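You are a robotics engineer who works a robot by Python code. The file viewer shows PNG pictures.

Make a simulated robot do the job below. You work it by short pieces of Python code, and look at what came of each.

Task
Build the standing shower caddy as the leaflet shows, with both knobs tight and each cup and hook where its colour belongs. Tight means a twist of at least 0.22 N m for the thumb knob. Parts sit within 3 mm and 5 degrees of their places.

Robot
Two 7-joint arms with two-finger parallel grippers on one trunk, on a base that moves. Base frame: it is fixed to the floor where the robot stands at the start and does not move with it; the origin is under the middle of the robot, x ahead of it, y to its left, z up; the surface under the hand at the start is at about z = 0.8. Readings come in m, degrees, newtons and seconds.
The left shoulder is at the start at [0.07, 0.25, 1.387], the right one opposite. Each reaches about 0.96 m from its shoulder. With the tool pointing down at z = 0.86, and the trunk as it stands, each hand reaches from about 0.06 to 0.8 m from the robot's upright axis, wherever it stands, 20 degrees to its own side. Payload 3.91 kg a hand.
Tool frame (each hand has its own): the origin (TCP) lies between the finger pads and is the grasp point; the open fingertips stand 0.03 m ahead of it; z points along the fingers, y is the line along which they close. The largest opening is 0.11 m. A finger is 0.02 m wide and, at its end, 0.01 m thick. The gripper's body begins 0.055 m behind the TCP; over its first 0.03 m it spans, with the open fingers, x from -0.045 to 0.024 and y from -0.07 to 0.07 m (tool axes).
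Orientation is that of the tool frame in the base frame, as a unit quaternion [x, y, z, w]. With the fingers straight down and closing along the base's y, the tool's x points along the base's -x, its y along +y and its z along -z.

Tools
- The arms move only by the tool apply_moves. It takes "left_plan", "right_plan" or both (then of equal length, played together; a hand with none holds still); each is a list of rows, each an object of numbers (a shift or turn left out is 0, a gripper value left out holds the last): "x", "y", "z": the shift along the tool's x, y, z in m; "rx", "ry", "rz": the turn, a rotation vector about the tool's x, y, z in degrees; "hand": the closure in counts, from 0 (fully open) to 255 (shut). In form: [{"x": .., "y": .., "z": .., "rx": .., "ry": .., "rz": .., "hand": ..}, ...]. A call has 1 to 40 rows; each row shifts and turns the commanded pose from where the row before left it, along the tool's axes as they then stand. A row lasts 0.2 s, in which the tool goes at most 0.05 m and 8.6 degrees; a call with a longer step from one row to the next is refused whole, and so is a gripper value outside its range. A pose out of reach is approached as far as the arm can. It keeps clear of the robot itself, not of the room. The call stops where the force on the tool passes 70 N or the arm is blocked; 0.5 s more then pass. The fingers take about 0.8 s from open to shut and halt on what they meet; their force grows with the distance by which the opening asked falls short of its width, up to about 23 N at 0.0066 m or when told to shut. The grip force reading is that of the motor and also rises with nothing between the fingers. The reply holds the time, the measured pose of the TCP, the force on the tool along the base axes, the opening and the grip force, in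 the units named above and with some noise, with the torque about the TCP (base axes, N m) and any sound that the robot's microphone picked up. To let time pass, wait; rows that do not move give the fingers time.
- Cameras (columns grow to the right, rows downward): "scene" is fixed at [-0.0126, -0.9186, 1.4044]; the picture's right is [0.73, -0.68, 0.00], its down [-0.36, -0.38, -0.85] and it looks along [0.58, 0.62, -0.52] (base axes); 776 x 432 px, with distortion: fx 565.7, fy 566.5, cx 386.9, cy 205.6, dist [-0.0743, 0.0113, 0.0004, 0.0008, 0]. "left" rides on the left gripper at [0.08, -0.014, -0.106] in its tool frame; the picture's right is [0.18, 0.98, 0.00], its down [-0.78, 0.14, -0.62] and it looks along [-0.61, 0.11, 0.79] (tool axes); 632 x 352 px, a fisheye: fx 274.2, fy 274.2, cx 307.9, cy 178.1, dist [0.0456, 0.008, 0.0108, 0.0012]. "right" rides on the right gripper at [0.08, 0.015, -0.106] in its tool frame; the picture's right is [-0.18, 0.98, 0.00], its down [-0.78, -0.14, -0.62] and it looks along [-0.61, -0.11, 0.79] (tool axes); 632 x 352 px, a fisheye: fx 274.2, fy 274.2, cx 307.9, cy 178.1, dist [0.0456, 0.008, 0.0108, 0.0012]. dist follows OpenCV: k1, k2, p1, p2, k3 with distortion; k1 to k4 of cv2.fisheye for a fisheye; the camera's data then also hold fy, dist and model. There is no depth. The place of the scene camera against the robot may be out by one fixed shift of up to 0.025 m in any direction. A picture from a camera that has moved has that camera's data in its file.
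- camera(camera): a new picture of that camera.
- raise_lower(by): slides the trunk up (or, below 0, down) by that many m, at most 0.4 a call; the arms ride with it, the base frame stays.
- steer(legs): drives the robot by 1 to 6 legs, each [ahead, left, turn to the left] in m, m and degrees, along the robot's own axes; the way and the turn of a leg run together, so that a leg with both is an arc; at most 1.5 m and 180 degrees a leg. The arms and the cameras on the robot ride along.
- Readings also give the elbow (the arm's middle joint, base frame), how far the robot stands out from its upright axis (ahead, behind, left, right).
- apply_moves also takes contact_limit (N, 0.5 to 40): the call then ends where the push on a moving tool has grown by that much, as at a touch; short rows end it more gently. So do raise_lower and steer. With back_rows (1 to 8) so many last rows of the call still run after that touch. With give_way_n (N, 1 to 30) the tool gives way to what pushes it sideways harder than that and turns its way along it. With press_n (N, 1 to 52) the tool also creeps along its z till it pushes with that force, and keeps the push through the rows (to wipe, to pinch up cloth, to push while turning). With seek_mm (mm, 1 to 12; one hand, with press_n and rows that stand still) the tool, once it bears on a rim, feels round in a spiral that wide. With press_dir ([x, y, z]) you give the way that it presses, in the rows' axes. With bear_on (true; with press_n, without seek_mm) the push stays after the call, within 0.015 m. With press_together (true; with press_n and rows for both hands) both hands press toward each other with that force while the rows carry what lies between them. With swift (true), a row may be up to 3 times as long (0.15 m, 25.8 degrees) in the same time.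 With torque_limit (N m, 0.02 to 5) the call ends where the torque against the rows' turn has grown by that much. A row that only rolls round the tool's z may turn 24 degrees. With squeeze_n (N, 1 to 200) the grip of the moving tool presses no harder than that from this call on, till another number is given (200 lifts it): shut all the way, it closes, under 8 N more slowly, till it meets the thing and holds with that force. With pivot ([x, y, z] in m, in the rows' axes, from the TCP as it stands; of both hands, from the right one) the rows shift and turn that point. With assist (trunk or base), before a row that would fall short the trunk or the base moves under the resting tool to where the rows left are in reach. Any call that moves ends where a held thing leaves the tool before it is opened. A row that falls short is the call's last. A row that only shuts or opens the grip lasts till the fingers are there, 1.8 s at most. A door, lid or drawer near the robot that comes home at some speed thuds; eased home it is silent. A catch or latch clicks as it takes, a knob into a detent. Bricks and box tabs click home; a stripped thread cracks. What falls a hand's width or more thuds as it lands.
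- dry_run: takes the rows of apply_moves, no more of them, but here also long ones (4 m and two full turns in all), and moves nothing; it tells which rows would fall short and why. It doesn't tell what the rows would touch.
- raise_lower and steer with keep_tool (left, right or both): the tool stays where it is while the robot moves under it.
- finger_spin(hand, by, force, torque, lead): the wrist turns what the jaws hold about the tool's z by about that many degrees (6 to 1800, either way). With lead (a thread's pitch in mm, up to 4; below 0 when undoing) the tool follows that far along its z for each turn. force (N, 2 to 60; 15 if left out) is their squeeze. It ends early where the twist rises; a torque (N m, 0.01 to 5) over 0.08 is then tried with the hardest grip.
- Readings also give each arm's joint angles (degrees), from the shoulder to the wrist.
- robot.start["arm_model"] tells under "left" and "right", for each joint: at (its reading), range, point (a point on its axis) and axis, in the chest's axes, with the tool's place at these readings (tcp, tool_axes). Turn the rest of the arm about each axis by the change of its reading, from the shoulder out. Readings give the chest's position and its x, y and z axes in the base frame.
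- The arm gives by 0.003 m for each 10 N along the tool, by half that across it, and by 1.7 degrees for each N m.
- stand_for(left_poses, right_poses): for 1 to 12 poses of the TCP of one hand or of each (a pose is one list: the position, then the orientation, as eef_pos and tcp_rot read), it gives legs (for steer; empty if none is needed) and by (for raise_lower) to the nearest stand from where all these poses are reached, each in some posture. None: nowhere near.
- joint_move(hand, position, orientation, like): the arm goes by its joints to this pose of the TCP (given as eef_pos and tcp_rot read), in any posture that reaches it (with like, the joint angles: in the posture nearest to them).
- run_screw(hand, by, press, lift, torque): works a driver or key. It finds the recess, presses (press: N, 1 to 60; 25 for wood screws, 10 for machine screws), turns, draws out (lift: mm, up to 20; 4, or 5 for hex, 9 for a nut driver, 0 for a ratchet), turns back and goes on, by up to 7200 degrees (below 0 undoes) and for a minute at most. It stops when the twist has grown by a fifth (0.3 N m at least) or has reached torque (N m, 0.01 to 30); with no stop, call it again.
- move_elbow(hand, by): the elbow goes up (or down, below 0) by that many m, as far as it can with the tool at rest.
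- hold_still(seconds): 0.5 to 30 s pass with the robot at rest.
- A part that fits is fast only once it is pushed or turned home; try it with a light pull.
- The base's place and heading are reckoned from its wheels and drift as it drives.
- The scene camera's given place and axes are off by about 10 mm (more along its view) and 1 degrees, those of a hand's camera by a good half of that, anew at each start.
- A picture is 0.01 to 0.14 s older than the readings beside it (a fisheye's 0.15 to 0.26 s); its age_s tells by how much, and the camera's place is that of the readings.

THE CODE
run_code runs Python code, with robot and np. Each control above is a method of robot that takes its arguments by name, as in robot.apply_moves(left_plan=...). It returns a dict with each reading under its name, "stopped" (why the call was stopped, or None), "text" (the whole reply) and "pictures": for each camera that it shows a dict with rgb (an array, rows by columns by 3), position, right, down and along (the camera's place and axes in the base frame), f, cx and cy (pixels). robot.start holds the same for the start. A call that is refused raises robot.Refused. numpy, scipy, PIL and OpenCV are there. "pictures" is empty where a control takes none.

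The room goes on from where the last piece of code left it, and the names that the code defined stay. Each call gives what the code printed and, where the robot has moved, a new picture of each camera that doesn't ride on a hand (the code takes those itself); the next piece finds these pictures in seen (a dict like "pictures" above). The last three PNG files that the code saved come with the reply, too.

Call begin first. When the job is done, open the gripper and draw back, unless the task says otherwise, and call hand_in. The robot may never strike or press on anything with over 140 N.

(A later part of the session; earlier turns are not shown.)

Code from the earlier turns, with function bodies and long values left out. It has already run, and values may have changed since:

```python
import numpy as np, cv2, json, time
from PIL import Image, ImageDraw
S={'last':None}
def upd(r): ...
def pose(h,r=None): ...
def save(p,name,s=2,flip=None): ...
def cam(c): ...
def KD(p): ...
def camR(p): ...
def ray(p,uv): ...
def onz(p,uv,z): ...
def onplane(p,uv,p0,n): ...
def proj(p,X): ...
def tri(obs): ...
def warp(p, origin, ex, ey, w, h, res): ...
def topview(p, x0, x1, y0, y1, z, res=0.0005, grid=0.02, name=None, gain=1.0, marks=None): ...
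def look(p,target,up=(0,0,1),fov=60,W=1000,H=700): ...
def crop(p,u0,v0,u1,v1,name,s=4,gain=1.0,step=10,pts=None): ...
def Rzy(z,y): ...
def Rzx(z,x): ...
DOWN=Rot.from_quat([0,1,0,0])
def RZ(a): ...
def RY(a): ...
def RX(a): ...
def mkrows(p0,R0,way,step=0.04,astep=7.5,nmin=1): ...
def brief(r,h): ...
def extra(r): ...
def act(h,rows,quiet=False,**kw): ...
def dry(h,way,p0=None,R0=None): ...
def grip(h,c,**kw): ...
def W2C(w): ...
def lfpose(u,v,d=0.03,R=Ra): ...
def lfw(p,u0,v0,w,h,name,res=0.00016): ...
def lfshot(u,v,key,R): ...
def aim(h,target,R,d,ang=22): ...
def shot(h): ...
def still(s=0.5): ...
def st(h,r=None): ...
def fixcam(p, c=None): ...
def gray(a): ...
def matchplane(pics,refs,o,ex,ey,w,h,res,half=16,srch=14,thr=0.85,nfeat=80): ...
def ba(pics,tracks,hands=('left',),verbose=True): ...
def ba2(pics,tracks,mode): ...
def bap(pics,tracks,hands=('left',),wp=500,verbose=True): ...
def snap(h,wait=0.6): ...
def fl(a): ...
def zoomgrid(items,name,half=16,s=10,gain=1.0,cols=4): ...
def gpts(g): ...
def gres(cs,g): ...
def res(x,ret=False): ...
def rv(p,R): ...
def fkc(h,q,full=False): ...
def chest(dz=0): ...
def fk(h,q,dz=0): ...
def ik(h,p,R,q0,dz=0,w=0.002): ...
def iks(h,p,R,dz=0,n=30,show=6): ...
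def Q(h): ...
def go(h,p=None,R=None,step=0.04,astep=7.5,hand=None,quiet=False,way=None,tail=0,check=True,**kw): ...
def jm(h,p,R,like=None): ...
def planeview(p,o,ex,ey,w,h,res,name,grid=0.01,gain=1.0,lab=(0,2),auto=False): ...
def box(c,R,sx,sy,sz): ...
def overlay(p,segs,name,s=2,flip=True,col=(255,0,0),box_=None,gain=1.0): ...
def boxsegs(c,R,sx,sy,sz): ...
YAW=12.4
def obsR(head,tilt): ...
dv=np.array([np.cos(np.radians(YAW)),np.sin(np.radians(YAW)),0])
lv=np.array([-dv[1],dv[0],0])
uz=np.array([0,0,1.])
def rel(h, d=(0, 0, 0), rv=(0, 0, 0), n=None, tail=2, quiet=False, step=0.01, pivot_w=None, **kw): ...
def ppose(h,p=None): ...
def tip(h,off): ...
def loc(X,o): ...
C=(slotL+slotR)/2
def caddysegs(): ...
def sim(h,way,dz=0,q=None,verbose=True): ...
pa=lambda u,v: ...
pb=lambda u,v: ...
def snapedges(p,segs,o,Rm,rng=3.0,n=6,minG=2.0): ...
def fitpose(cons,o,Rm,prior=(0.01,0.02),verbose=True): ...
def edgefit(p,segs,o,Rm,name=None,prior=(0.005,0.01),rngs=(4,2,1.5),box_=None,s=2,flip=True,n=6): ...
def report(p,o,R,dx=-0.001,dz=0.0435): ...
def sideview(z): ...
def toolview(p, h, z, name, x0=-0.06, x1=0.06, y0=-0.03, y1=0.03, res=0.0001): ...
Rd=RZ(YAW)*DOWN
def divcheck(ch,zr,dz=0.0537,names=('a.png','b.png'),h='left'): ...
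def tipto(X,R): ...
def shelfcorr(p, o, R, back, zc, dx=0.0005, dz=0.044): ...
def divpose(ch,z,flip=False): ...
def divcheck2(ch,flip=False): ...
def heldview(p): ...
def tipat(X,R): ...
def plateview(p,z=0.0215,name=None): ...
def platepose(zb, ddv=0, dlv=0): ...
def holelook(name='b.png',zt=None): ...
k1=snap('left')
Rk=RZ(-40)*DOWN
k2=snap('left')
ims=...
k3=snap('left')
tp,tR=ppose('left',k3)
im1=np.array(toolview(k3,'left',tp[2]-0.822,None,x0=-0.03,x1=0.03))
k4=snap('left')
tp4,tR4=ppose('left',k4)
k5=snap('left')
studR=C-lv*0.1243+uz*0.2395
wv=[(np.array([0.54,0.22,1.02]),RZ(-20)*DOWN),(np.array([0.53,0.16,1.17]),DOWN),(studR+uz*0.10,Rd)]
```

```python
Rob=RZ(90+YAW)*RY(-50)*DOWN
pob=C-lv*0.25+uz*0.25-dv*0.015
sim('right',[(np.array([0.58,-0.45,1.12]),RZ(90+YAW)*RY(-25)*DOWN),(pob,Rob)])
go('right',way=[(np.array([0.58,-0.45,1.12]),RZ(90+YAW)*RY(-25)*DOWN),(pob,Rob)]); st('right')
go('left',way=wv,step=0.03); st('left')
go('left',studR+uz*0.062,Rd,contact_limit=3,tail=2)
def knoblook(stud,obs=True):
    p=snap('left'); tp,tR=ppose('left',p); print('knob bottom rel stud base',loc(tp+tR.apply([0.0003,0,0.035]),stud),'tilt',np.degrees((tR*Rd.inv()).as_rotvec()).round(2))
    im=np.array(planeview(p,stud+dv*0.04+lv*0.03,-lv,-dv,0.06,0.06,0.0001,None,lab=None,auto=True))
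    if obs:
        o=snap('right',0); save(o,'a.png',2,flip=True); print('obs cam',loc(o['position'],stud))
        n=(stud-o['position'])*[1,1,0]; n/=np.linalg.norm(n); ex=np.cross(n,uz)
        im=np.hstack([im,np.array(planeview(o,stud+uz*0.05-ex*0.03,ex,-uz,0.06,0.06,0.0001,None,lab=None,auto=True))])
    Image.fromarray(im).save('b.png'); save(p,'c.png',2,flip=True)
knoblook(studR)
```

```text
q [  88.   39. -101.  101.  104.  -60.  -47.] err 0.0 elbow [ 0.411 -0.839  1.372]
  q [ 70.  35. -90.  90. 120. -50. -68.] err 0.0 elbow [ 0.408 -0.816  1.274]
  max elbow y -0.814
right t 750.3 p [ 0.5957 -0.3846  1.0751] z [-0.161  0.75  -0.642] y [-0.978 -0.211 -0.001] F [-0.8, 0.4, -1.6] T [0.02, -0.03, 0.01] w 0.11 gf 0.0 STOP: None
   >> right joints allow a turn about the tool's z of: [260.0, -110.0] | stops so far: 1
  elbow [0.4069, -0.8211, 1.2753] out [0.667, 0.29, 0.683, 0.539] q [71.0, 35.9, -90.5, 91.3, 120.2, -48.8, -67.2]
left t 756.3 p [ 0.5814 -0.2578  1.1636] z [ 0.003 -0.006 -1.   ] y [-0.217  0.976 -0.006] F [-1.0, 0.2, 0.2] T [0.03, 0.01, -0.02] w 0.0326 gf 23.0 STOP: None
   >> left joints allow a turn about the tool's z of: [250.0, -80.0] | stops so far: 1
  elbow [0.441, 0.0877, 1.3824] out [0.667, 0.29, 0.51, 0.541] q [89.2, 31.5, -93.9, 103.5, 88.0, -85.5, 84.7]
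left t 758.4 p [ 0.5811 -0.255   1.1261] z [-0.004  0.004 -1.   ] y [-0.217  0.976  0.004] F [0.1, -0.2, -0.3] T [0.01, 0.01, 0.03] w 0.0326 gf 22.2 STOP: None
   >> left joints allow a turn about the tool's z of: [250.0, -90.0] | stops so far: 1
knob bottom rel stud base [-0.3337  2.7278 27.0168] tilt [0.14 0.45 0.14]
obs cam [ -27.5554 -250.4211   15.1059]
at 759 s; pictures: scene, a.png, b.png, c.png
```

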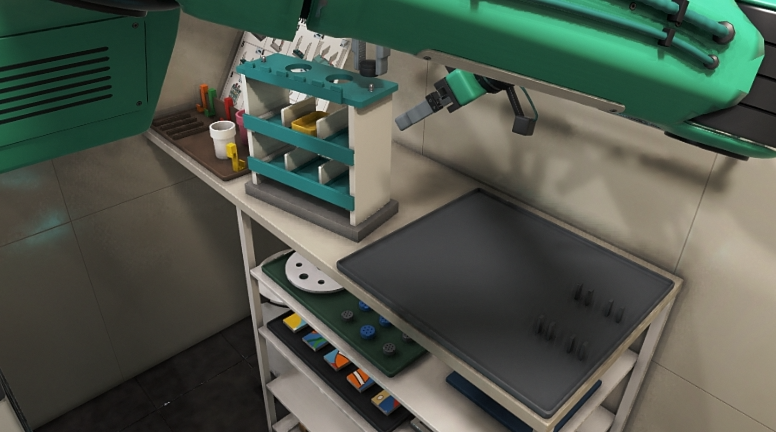

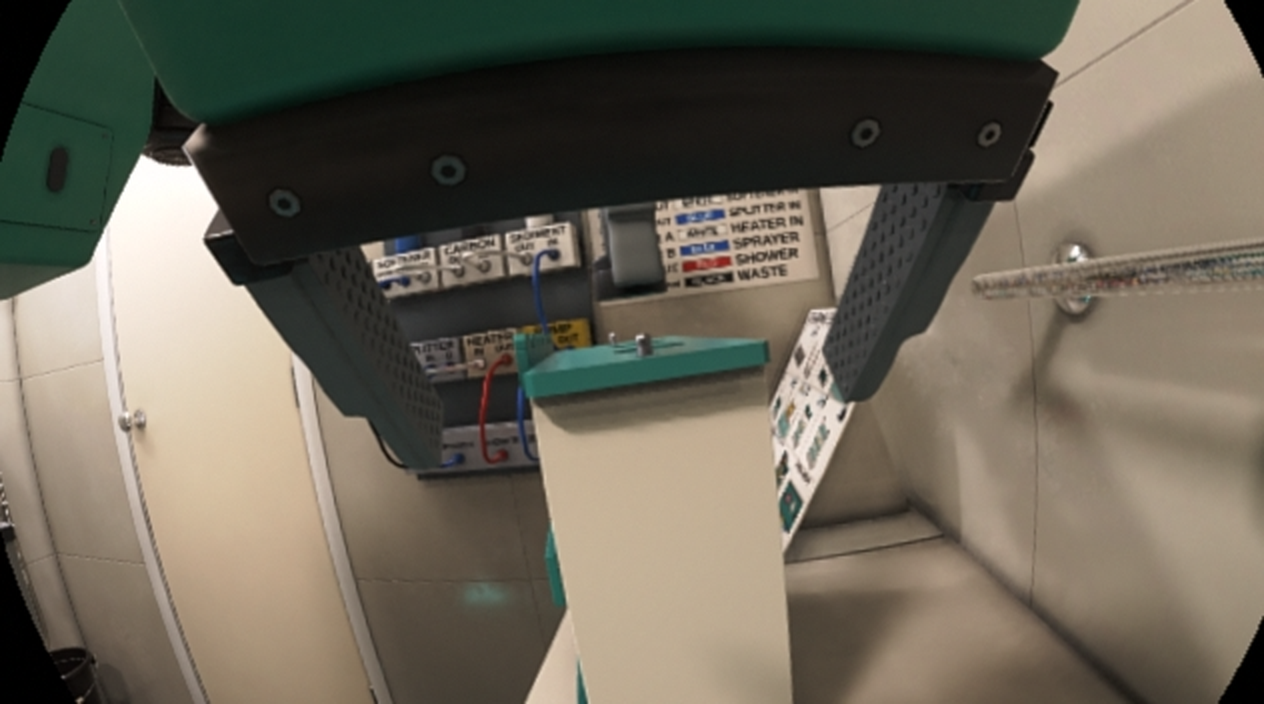

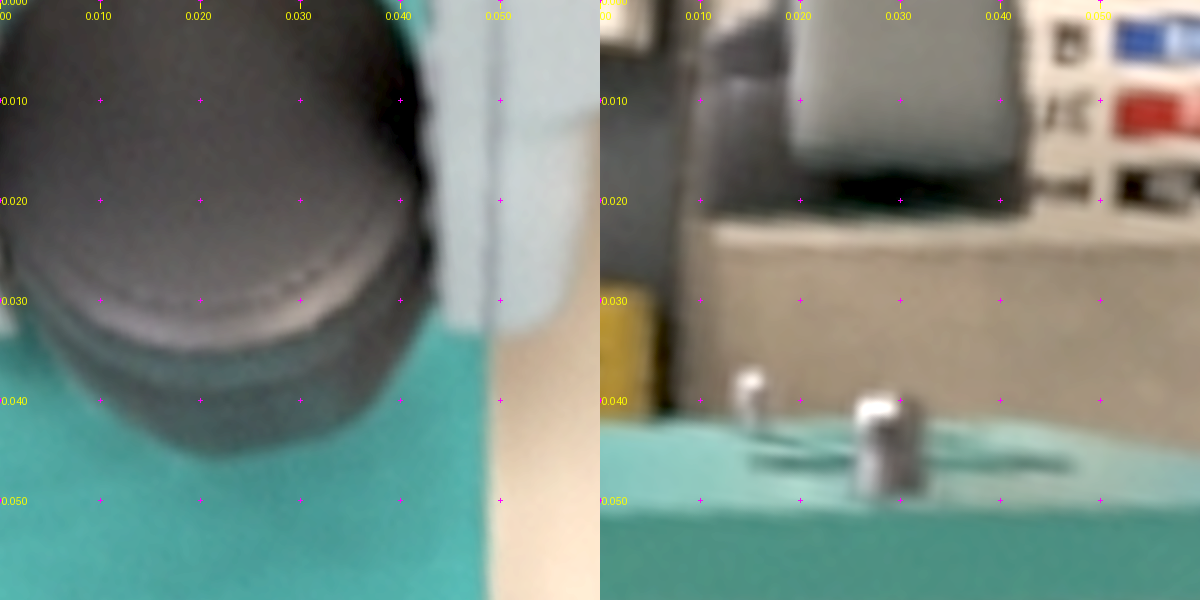

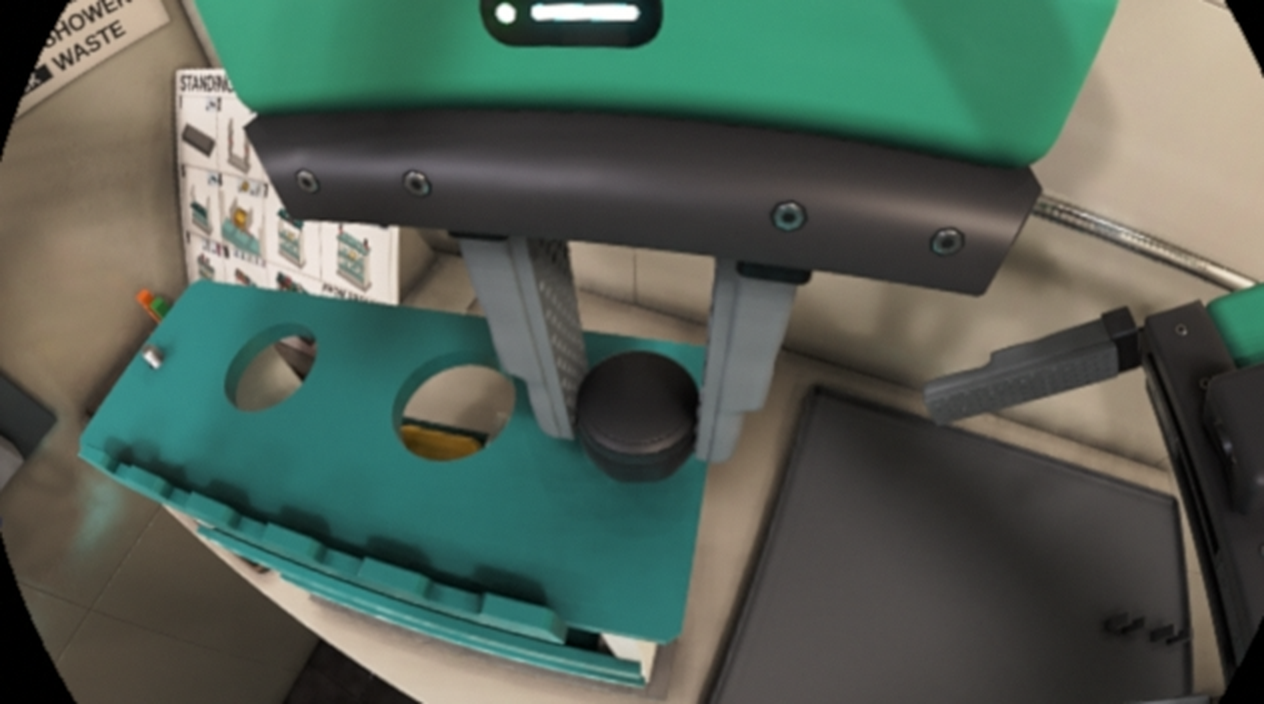

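```python
rel('left',dv*0.0024-lv*0.0016-uz*0.014,contact_limit=3,step=0.004)
knoblook(studR)
```

```text
left t 760.4 p [ 0.584  -0.2577  1.1131] z [-0.004  0.004 -1.   ] y [-0.217  0.976  0.004] F [0.2, 0.3, -1.2] T [-0.04, 0.03, -0.01] w 0.0326 gf 23.0 STOP: None
   >> left joints allow a turn about the tool's z of: [250.0, -90.0] | stops so far: 1
knob bottom rel stud base [ 3.2179 -0.3802 13.2873] tilt [0.18 0.42 0.23]
obs cam [ -27.5762 -250.5188   15.1058]
at 761 s; pictures: scene, a.png, b.png, c.png
```

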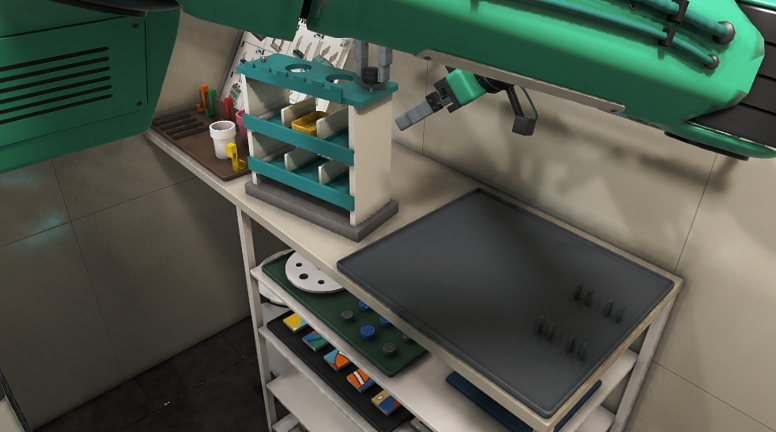

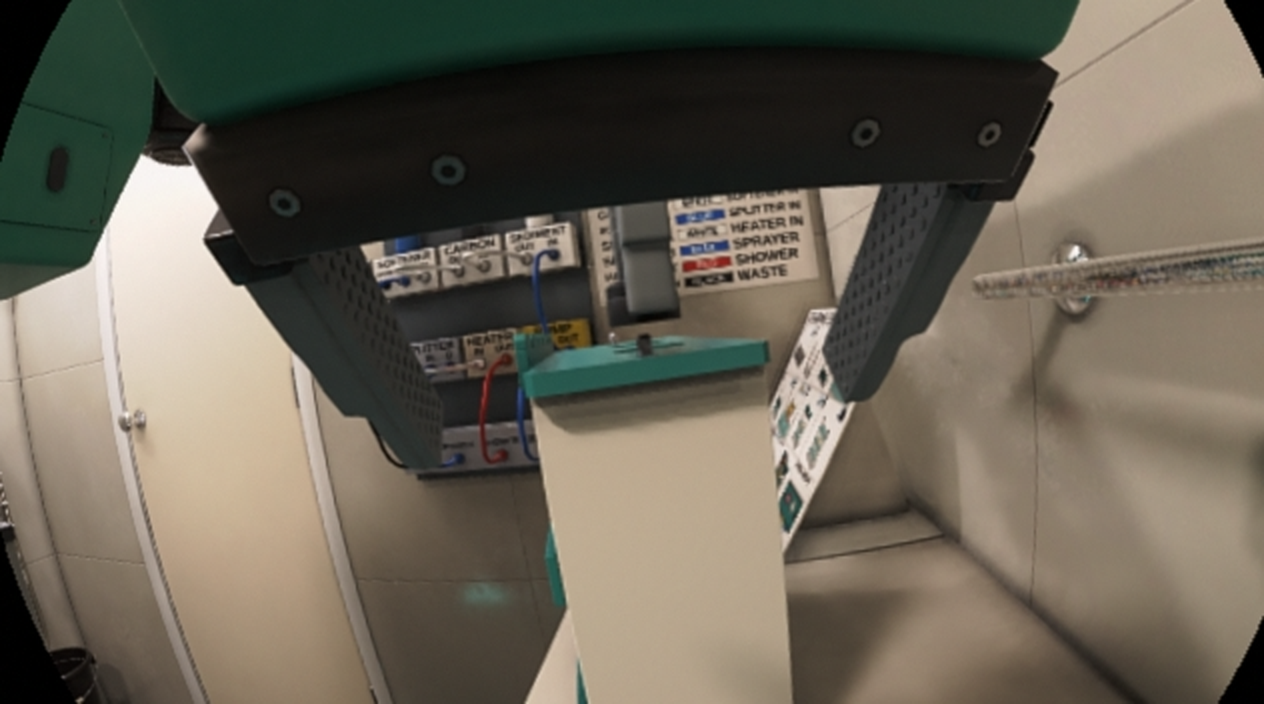

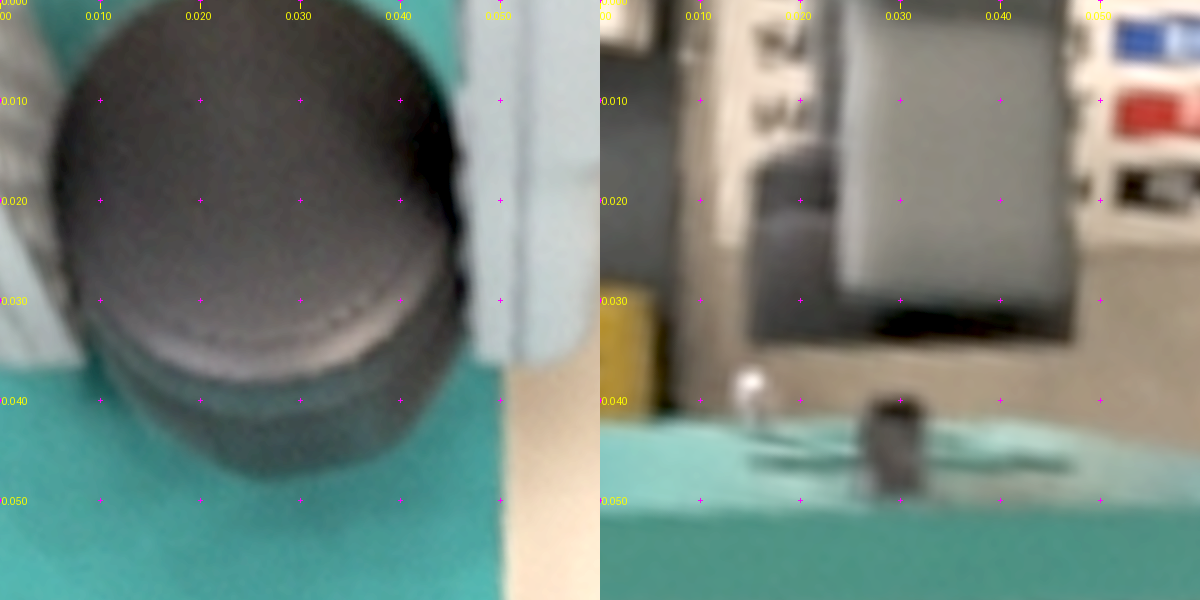

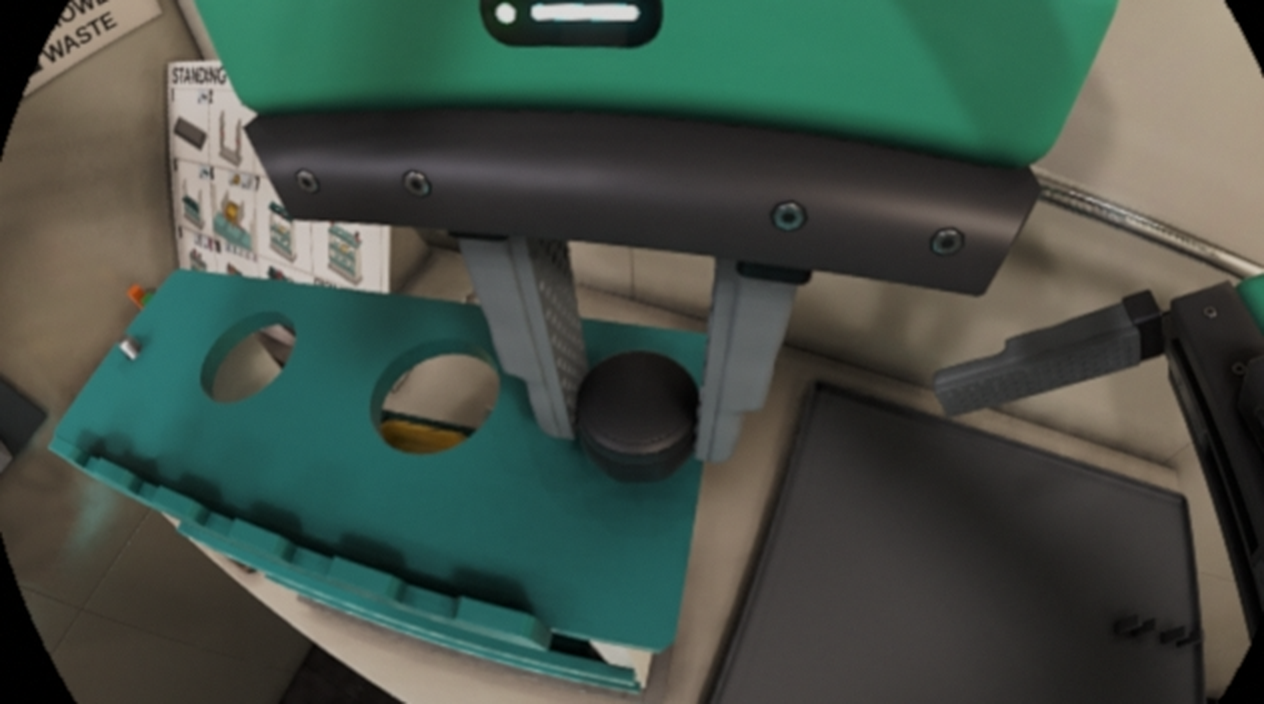

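```python
rel('left',-dv*0.0013-uz*0.002,contact_limit=3,step=0.004)
knoblook(studR)
```

```text
left t 761.8 p [ 0.5835 -0.2562  1.1111] z [-0.004  0.004 -1.   ] y [-0.217  0.976  0.004] F [-0.8, -0.9, -0.9] T [0.01, -0.03, 0.0] w 0.0326 gf 23.0 STOP: None
   >> left joints allow a turn about the tool's z of: [250.0, -90.0] | stops so far: 1
knob bottom rel stud base [ 1.8505  0.406  11.1135] tilt [0.17 0.32 0.15]
obs cam [ -27.5553 -250.4211   15.1058]
at 762 s; pictures: scene, a.png, b.png, c.png
```

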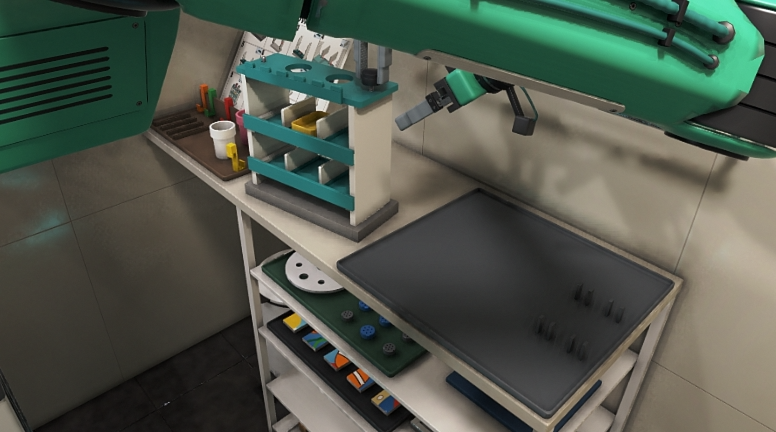

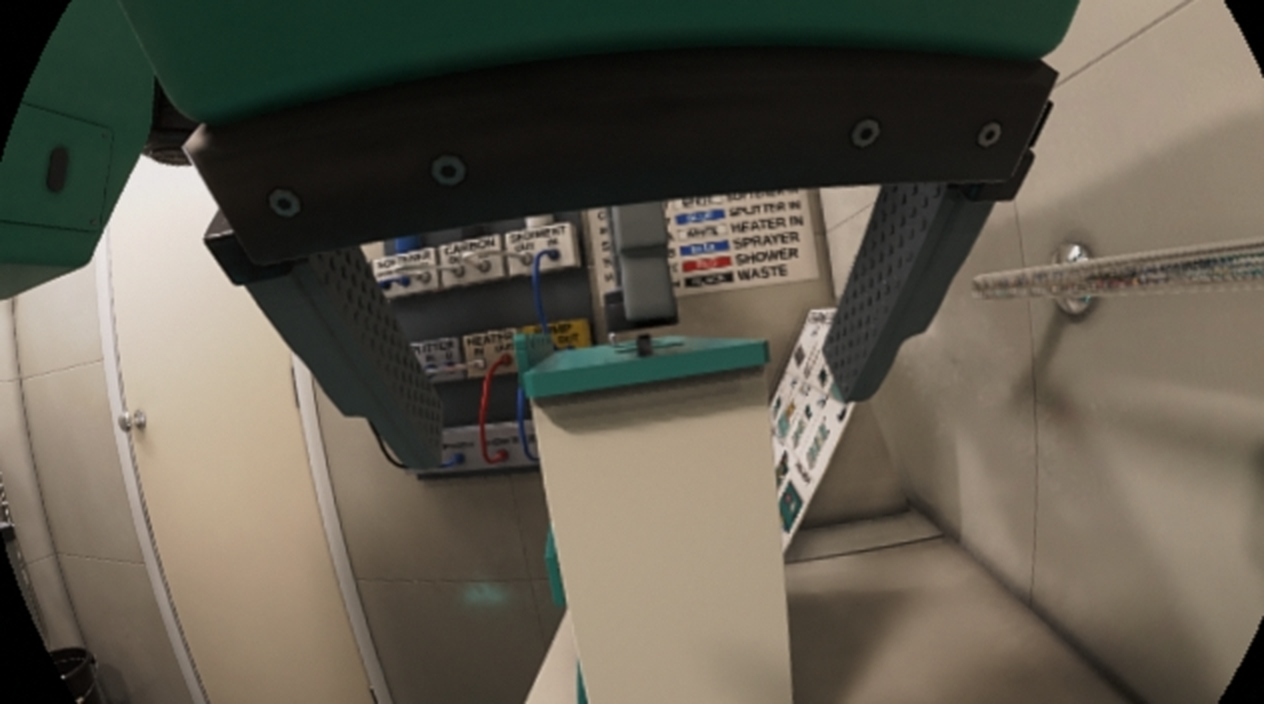

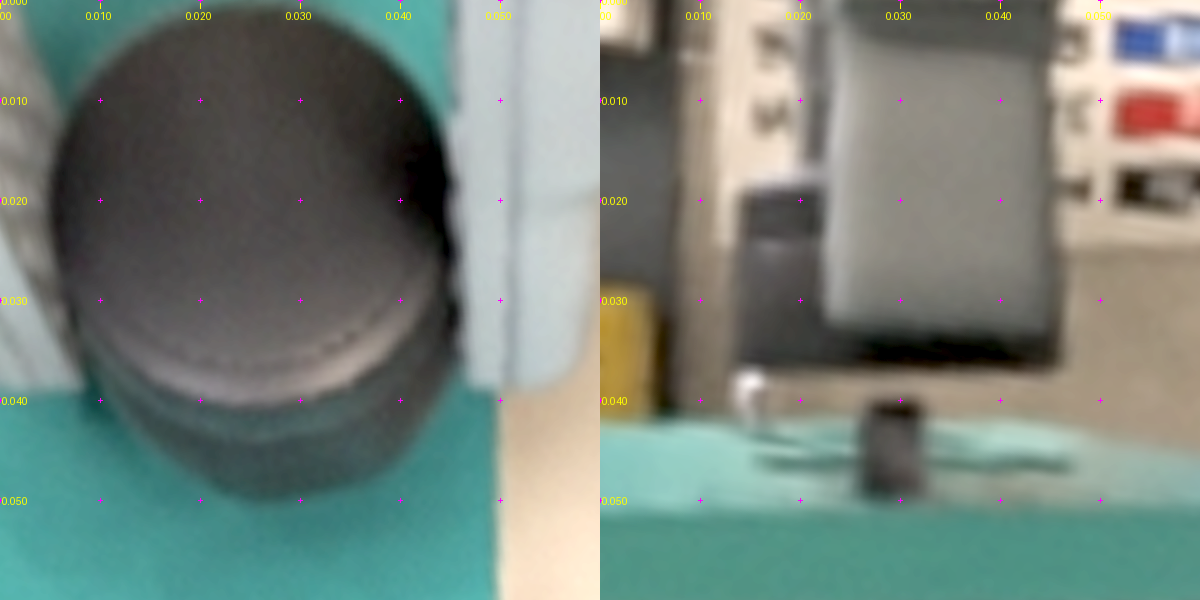

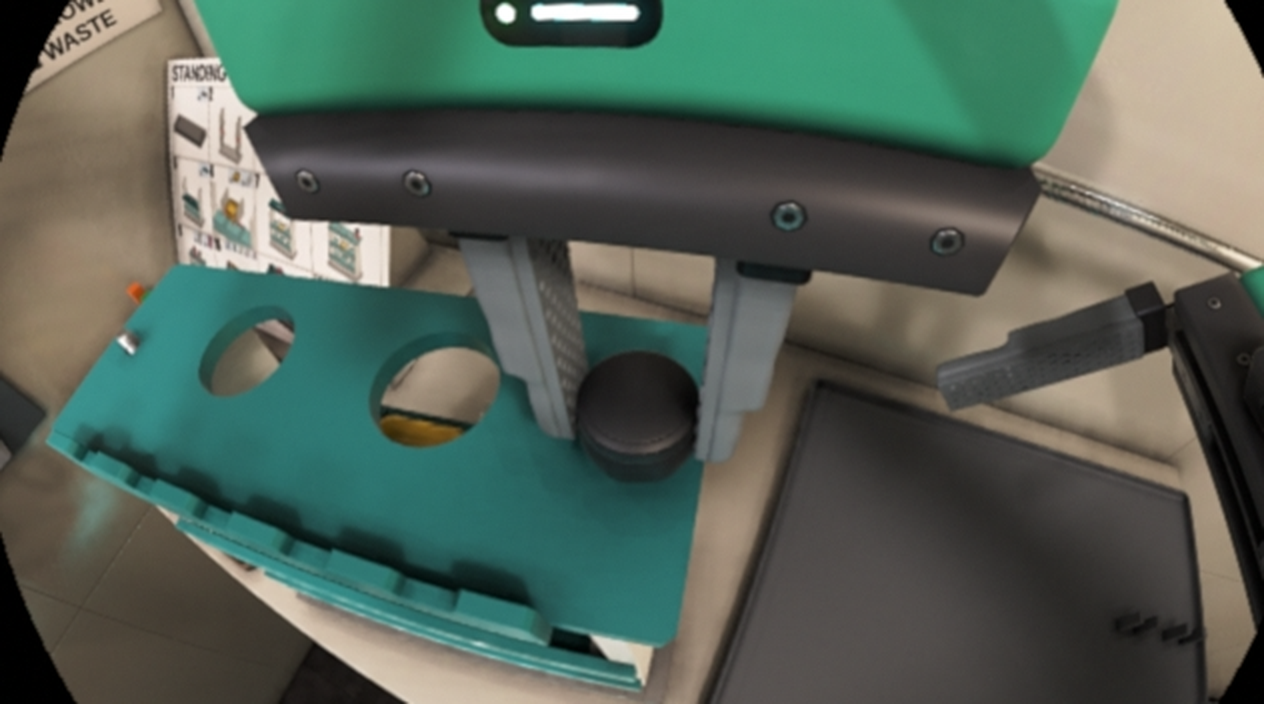

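```python
rel('left',-dv*0.0004,quiet=True)
rel('left',-uz*0.013,contact_limit=3,step=0.001)
knoblook(studR); print(S['last']['left_mean force'])
```

```text
left t 765.7 p [ 0.5818 -0.2576  1.1036] z [-0.008  0.001 -1.   ] y [-0.217  0.976  0.003] F [-1.1, 0.3, -0.3] T [0.01, 0.03, 0.02] w 0.0326 gf 23.4 STOP: stopped in row 10 (left hand): the force on the tool changed by as much as was asked; the commanded pose now lies on the row's line, as far along as the tool got
   >> left joints allow a turn about the tool's z of: [250.0, -90.0] | stops so far: 1 | stopped in row 10 (left hand): the force on the tool changed by as much as was asked; the commanded pose now lies on the row's line, as far along as the tool got
knob bottom rel stud base [0.8617 0.3929 4.4571] tilt [0.13 0.26 0.13]
obs cam [ -27.6954 -250.5947   15.2069]
[-0.81, -0.5, -0.53]
at 766 s; pictures: scene, a.png, b.png, c.png
```

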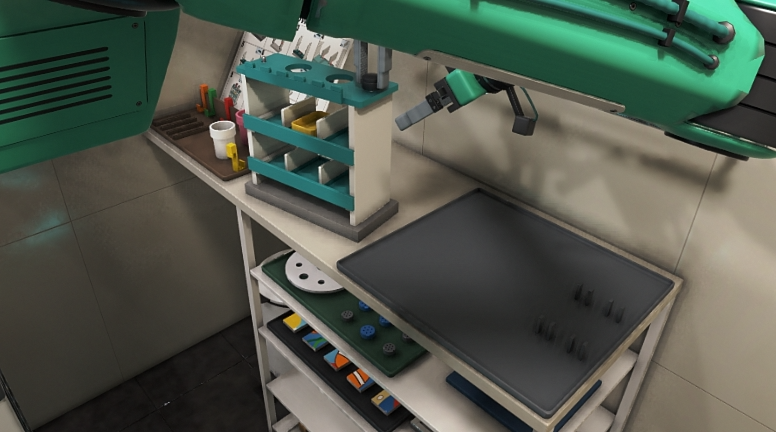

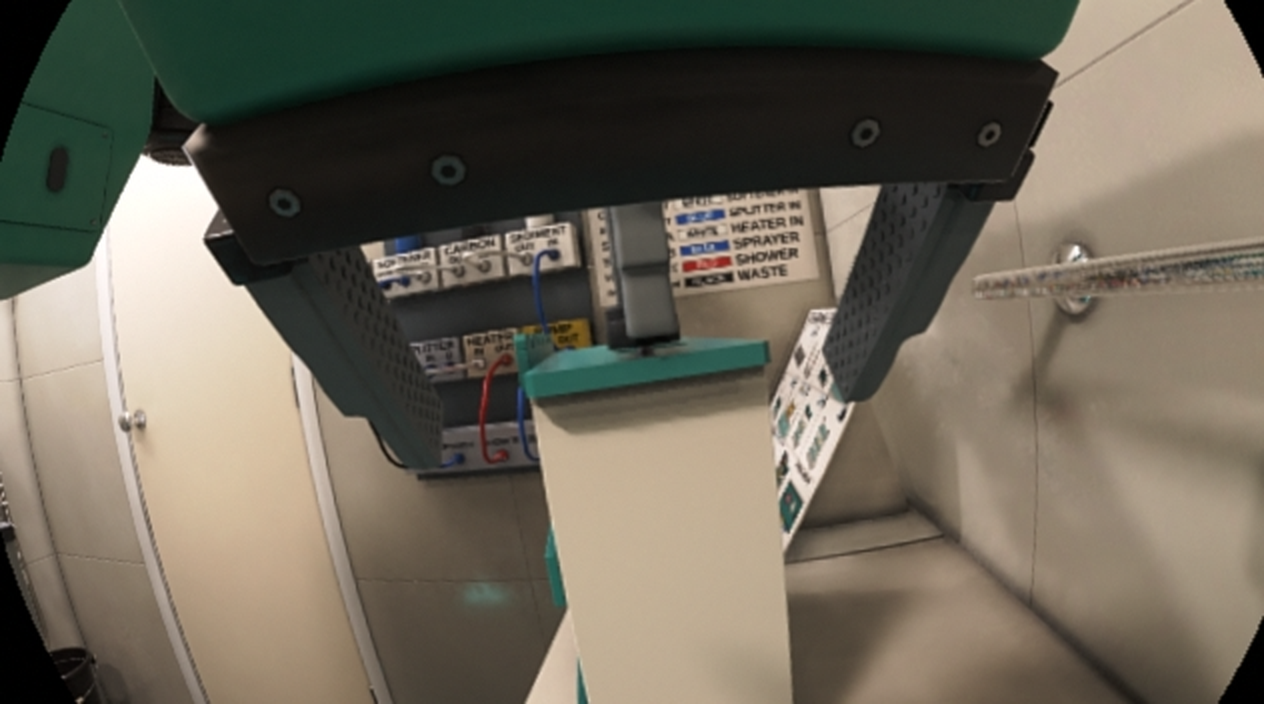

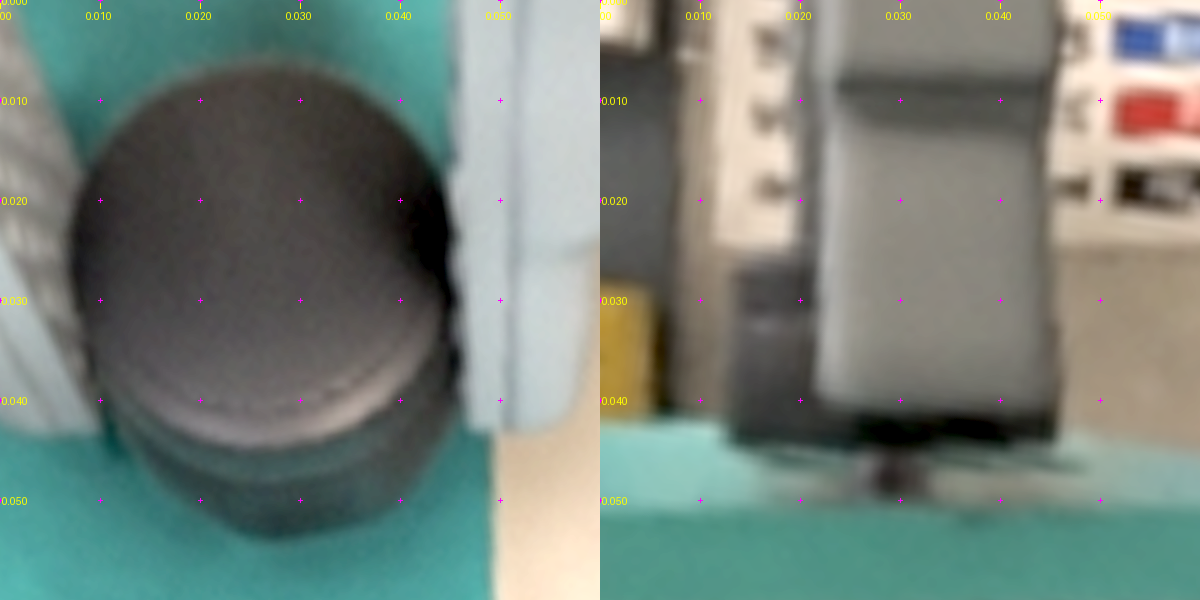

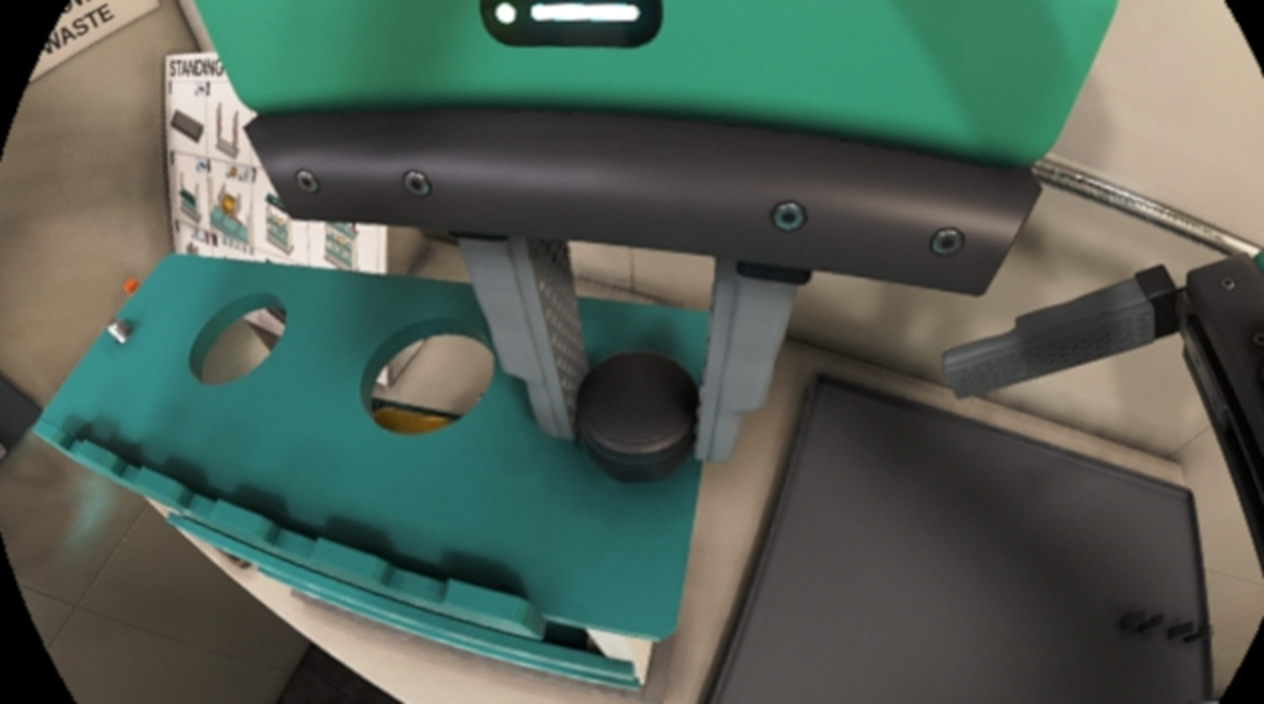

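```python
z0=ppose('left')[0][2]
r=act('left',[{'rz':10}]*18+[{},{}],press_n=3,torque_limit=0.2)
print(r['text']); print('dz',(ppose('left')[0][2]-z0)*1000)
def obsk(stud,name='b.png'):
    o=snap('right'); n=(stud-o['position'])*[1,1,0]; n/=np.linalg.norm(n); ex=np.cross(n,uz)
    return planeview(o,stud+uz*0.04-ex*0.04,ex,-uz,0.08,0.06,0.0001,name,lab=None,auto=True)
obsk(studR)
```

```text
left t 770.5 p [ 0.5821 -0.2574  1.1024] z [-0.006  0.001 -1.   ] y [ 0.215 -0.977 -0.003] F [-2.5, -1.6, 2.4] T [-0.24, 0.09, 0.03] w 0.0326 gf 22.4 STOP: None
   >> left joints allow a turn about the tool's z of: [70.0, -270.0] | stops so far: 1
t: 770.5
left_eef_pos: [0.5821, -0.2574, 1.1024]
left_tcp_rot: [0.994, 0.108, -0.003, -0.001]
left_wrist_force: [-2.5, -1.6, 2.4]
left_mean force: [-2.37, -0.78, 2.79]
left_ft_torque: [-0.24, 0.09, 0.03]
left_width: 0.0326
left_gripper_force: 22.4
left_joint angles: [84.8, 30.5, -97.4, 101.2, 83.5, -81.2, -96.1]
left_elbow: [0.4436, 0.0826, 1.3548]
right_eef_pos: [0.5962, -0.386, 1.0741]
right_tcp_rot: [0.703, -0.571, -0.329, -0.269]
right_wrist_force: [0.2, 0.3, 0.2]
right_mean force: [-0.03, -0.09, 0.09]
right_ft_torque: [0.0, -0.02, 0.0]
right_width: 0.11
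right_gripper_force: 0.1
right_joint angles: [70.9, 35.8, -90.9, 91.1, 120.2, -48.5, -67.4]
right_elbow: [0.4056, -0.8217, 1.2806]
left joints allow a turn about the tool's z of: [70.0, -270.0]
trunk travel left (down, up): [-0.825, 0.115]
robot x, y, heading: [0.0193, -0.3494, -0.0]
stands out: [0.666, 0.29, 0.506, 0.541]
chest position: [0.0247, -0.3518, 1.3901]
chest axes: [[1.0, -0.0014, -0.0038], [0.0014, 1.0, 0.0002], [0.0038, -0.0002, 1.0]]
stops so far: 1
dz -0.7268384273448891
at 771 s; pictures: scene, b.png
```

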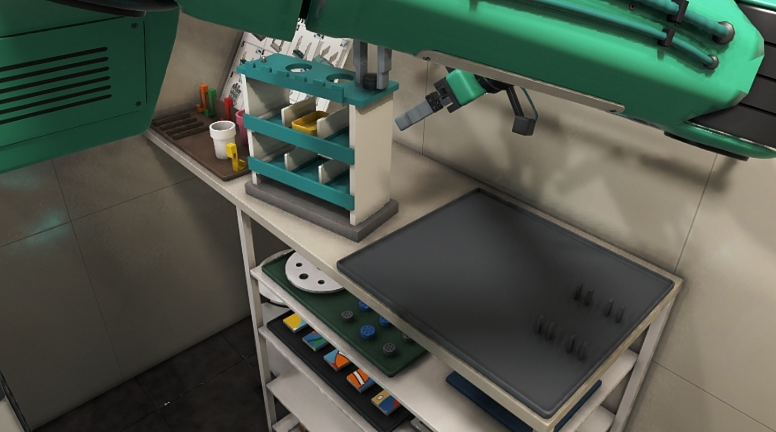

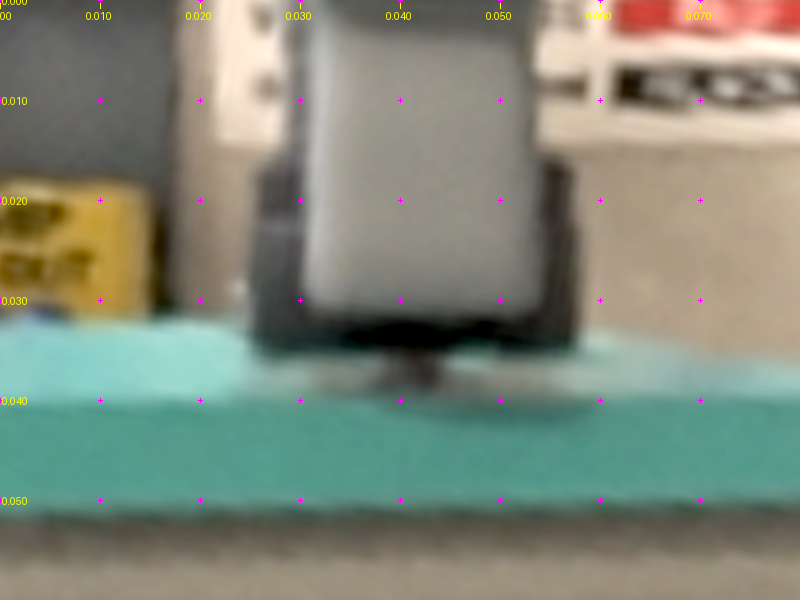

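```python
grip('left',W2C(0.044))
obsk(studR,'a.png')
r=act('left',[{'rz':-15}]*12+[{},{}])
knoblook(studR)
```

```text
left t 772.0 p [ 0.5829 -0.2568  1.1021] z [-0.004  0.004 -1.   ] y [ 0.221 -0.975 -0.004] F [-0.5, -0.2, -0.3] T [0.0, -0.01, -0.02] w 0.0444 gf 0.1 STOP: None
   >> left joints allow a turn about the tool's z of: [70.0, -270.0] | stops so far: 1
left t 775.6 p [ 0.5839 -0.2565  1.1018] z [-0.005  0.006 -1.   ] y [-0.215  0.977  0.006] F [0.0, 0.7, 0.6] T [0.0, -0.01, -0.01] w 0.0444 gf 0.1 STOP: None
   >> left joints allow a turn about the tool's z of: [250.0, -90.0] | stops so far: 1
knob bottom rel stud base [3.4646 0.6458 1.7275] tilt [ 0.3   0.28 -0.11]
obs cam [ -27.4785 -250.5403   15.2058]
at 776 s; pictures: scene, a.png, b.png, c.png
```

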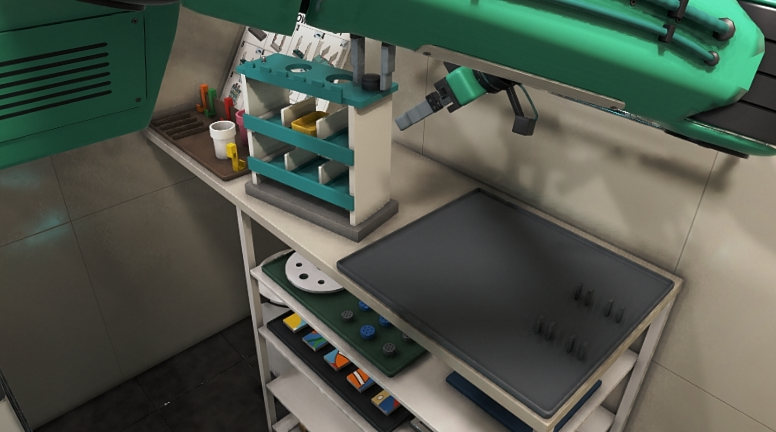

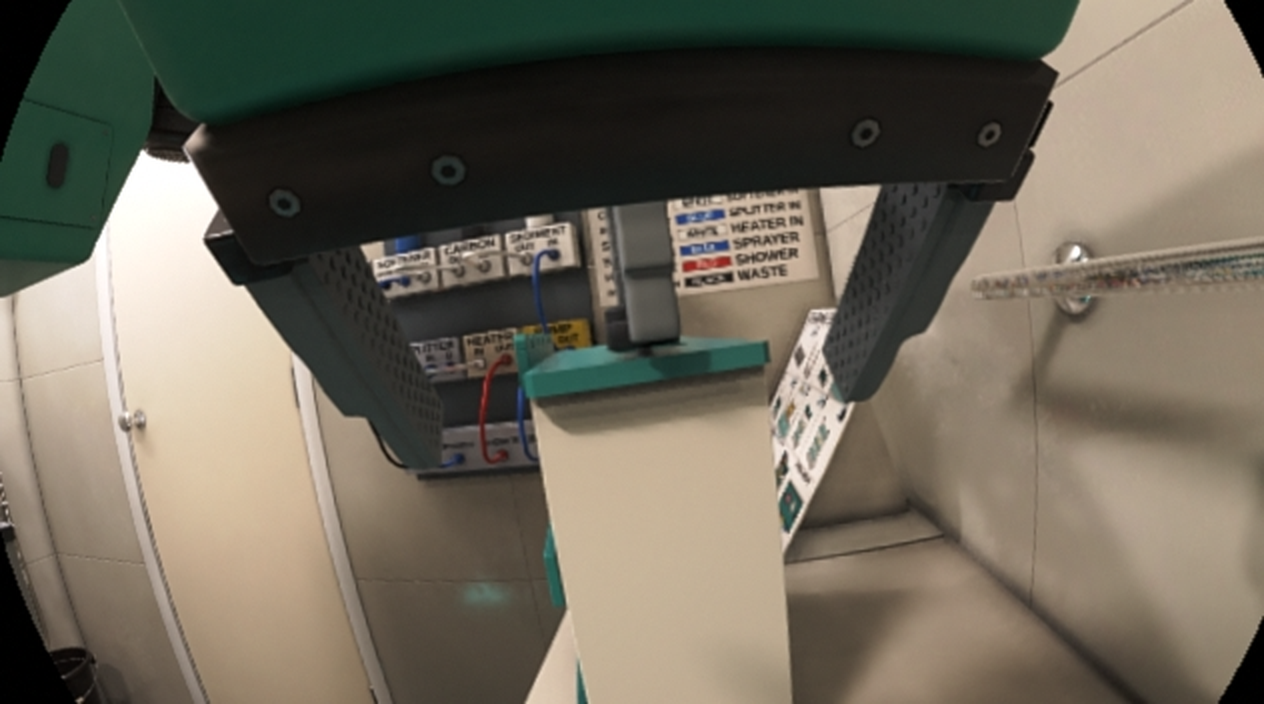

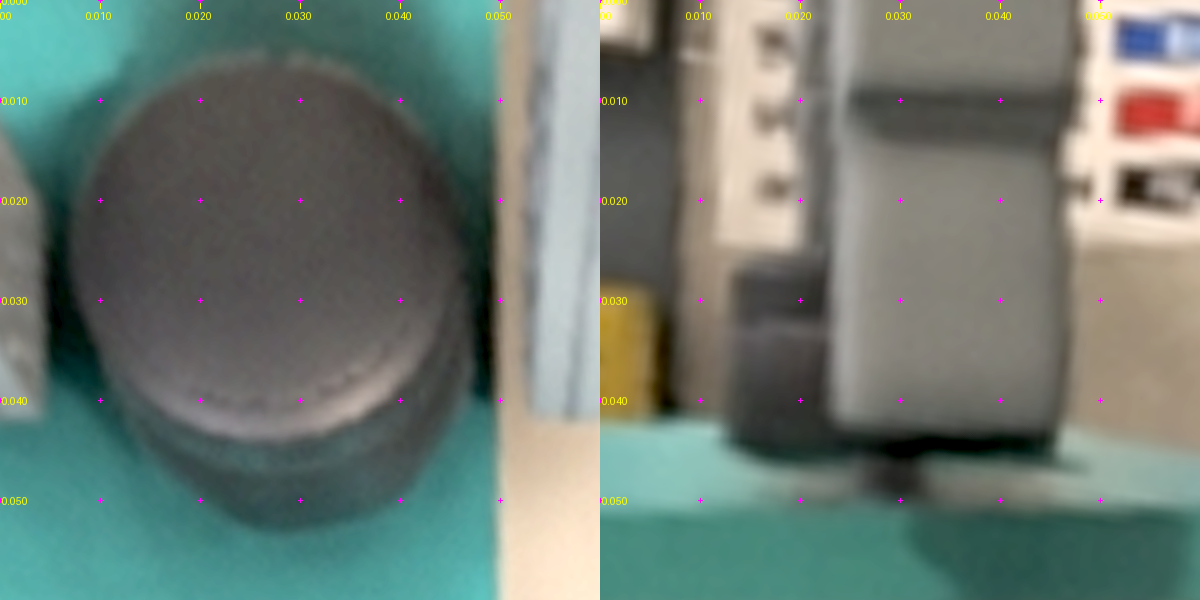

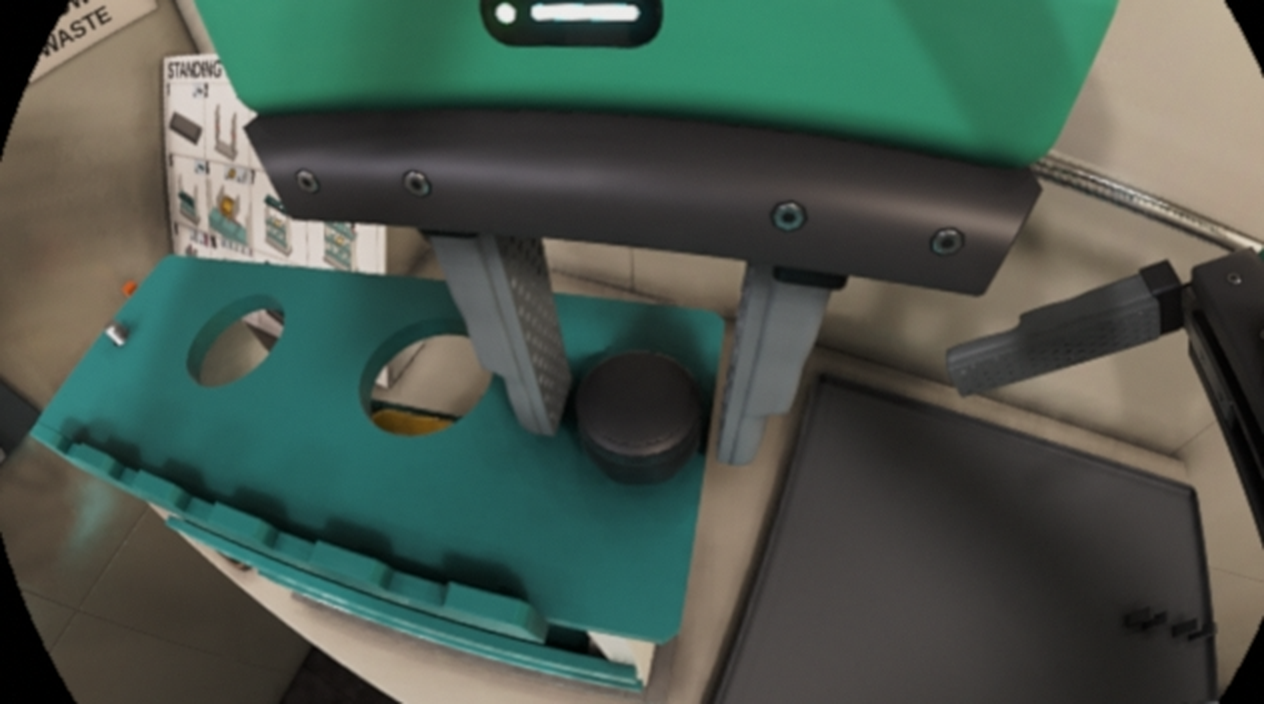

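```python
rel('left',-dv*0.002-lv*0.0006+uz*0.001)
obsk(studR,'a.png')
r=upd(robot.finger_spin(hand='left',by=720,force=15,torque=0.30,lead=1.25)); brief(r,'left'); extra(r)
obsk(studR,'b.png')
```

```text
left t 776.9 p [ 0.5812 -0.2572  1.1016] z [-0.005  0.006 -1.   ] y [-0.213  0.977  0.006] F [-0.3, 0.5, -0.3] T [0.03, -0.04, 0.0] w 0.0444 gf 0.1 STOP: None
   >> left joints allow a turn about the tool's z of: [250.0, -90.0] | stops so far: 1
left t 815.1 p [ 0.5814 -0.2573  1.1009] z [ 0.005  0.009 -1.   ] y [ 0.219 -0.976 -0.007] F [0.6, 0.0, 0.3] T [0.03, -0.01, -0.03] w 0.0506 gf 0.1 STOP: None
   >> stops so far: 1 | fingers rolled: 720.0 | strokes: 5
at 816 s; pictures: scene, a.png, b.png
```

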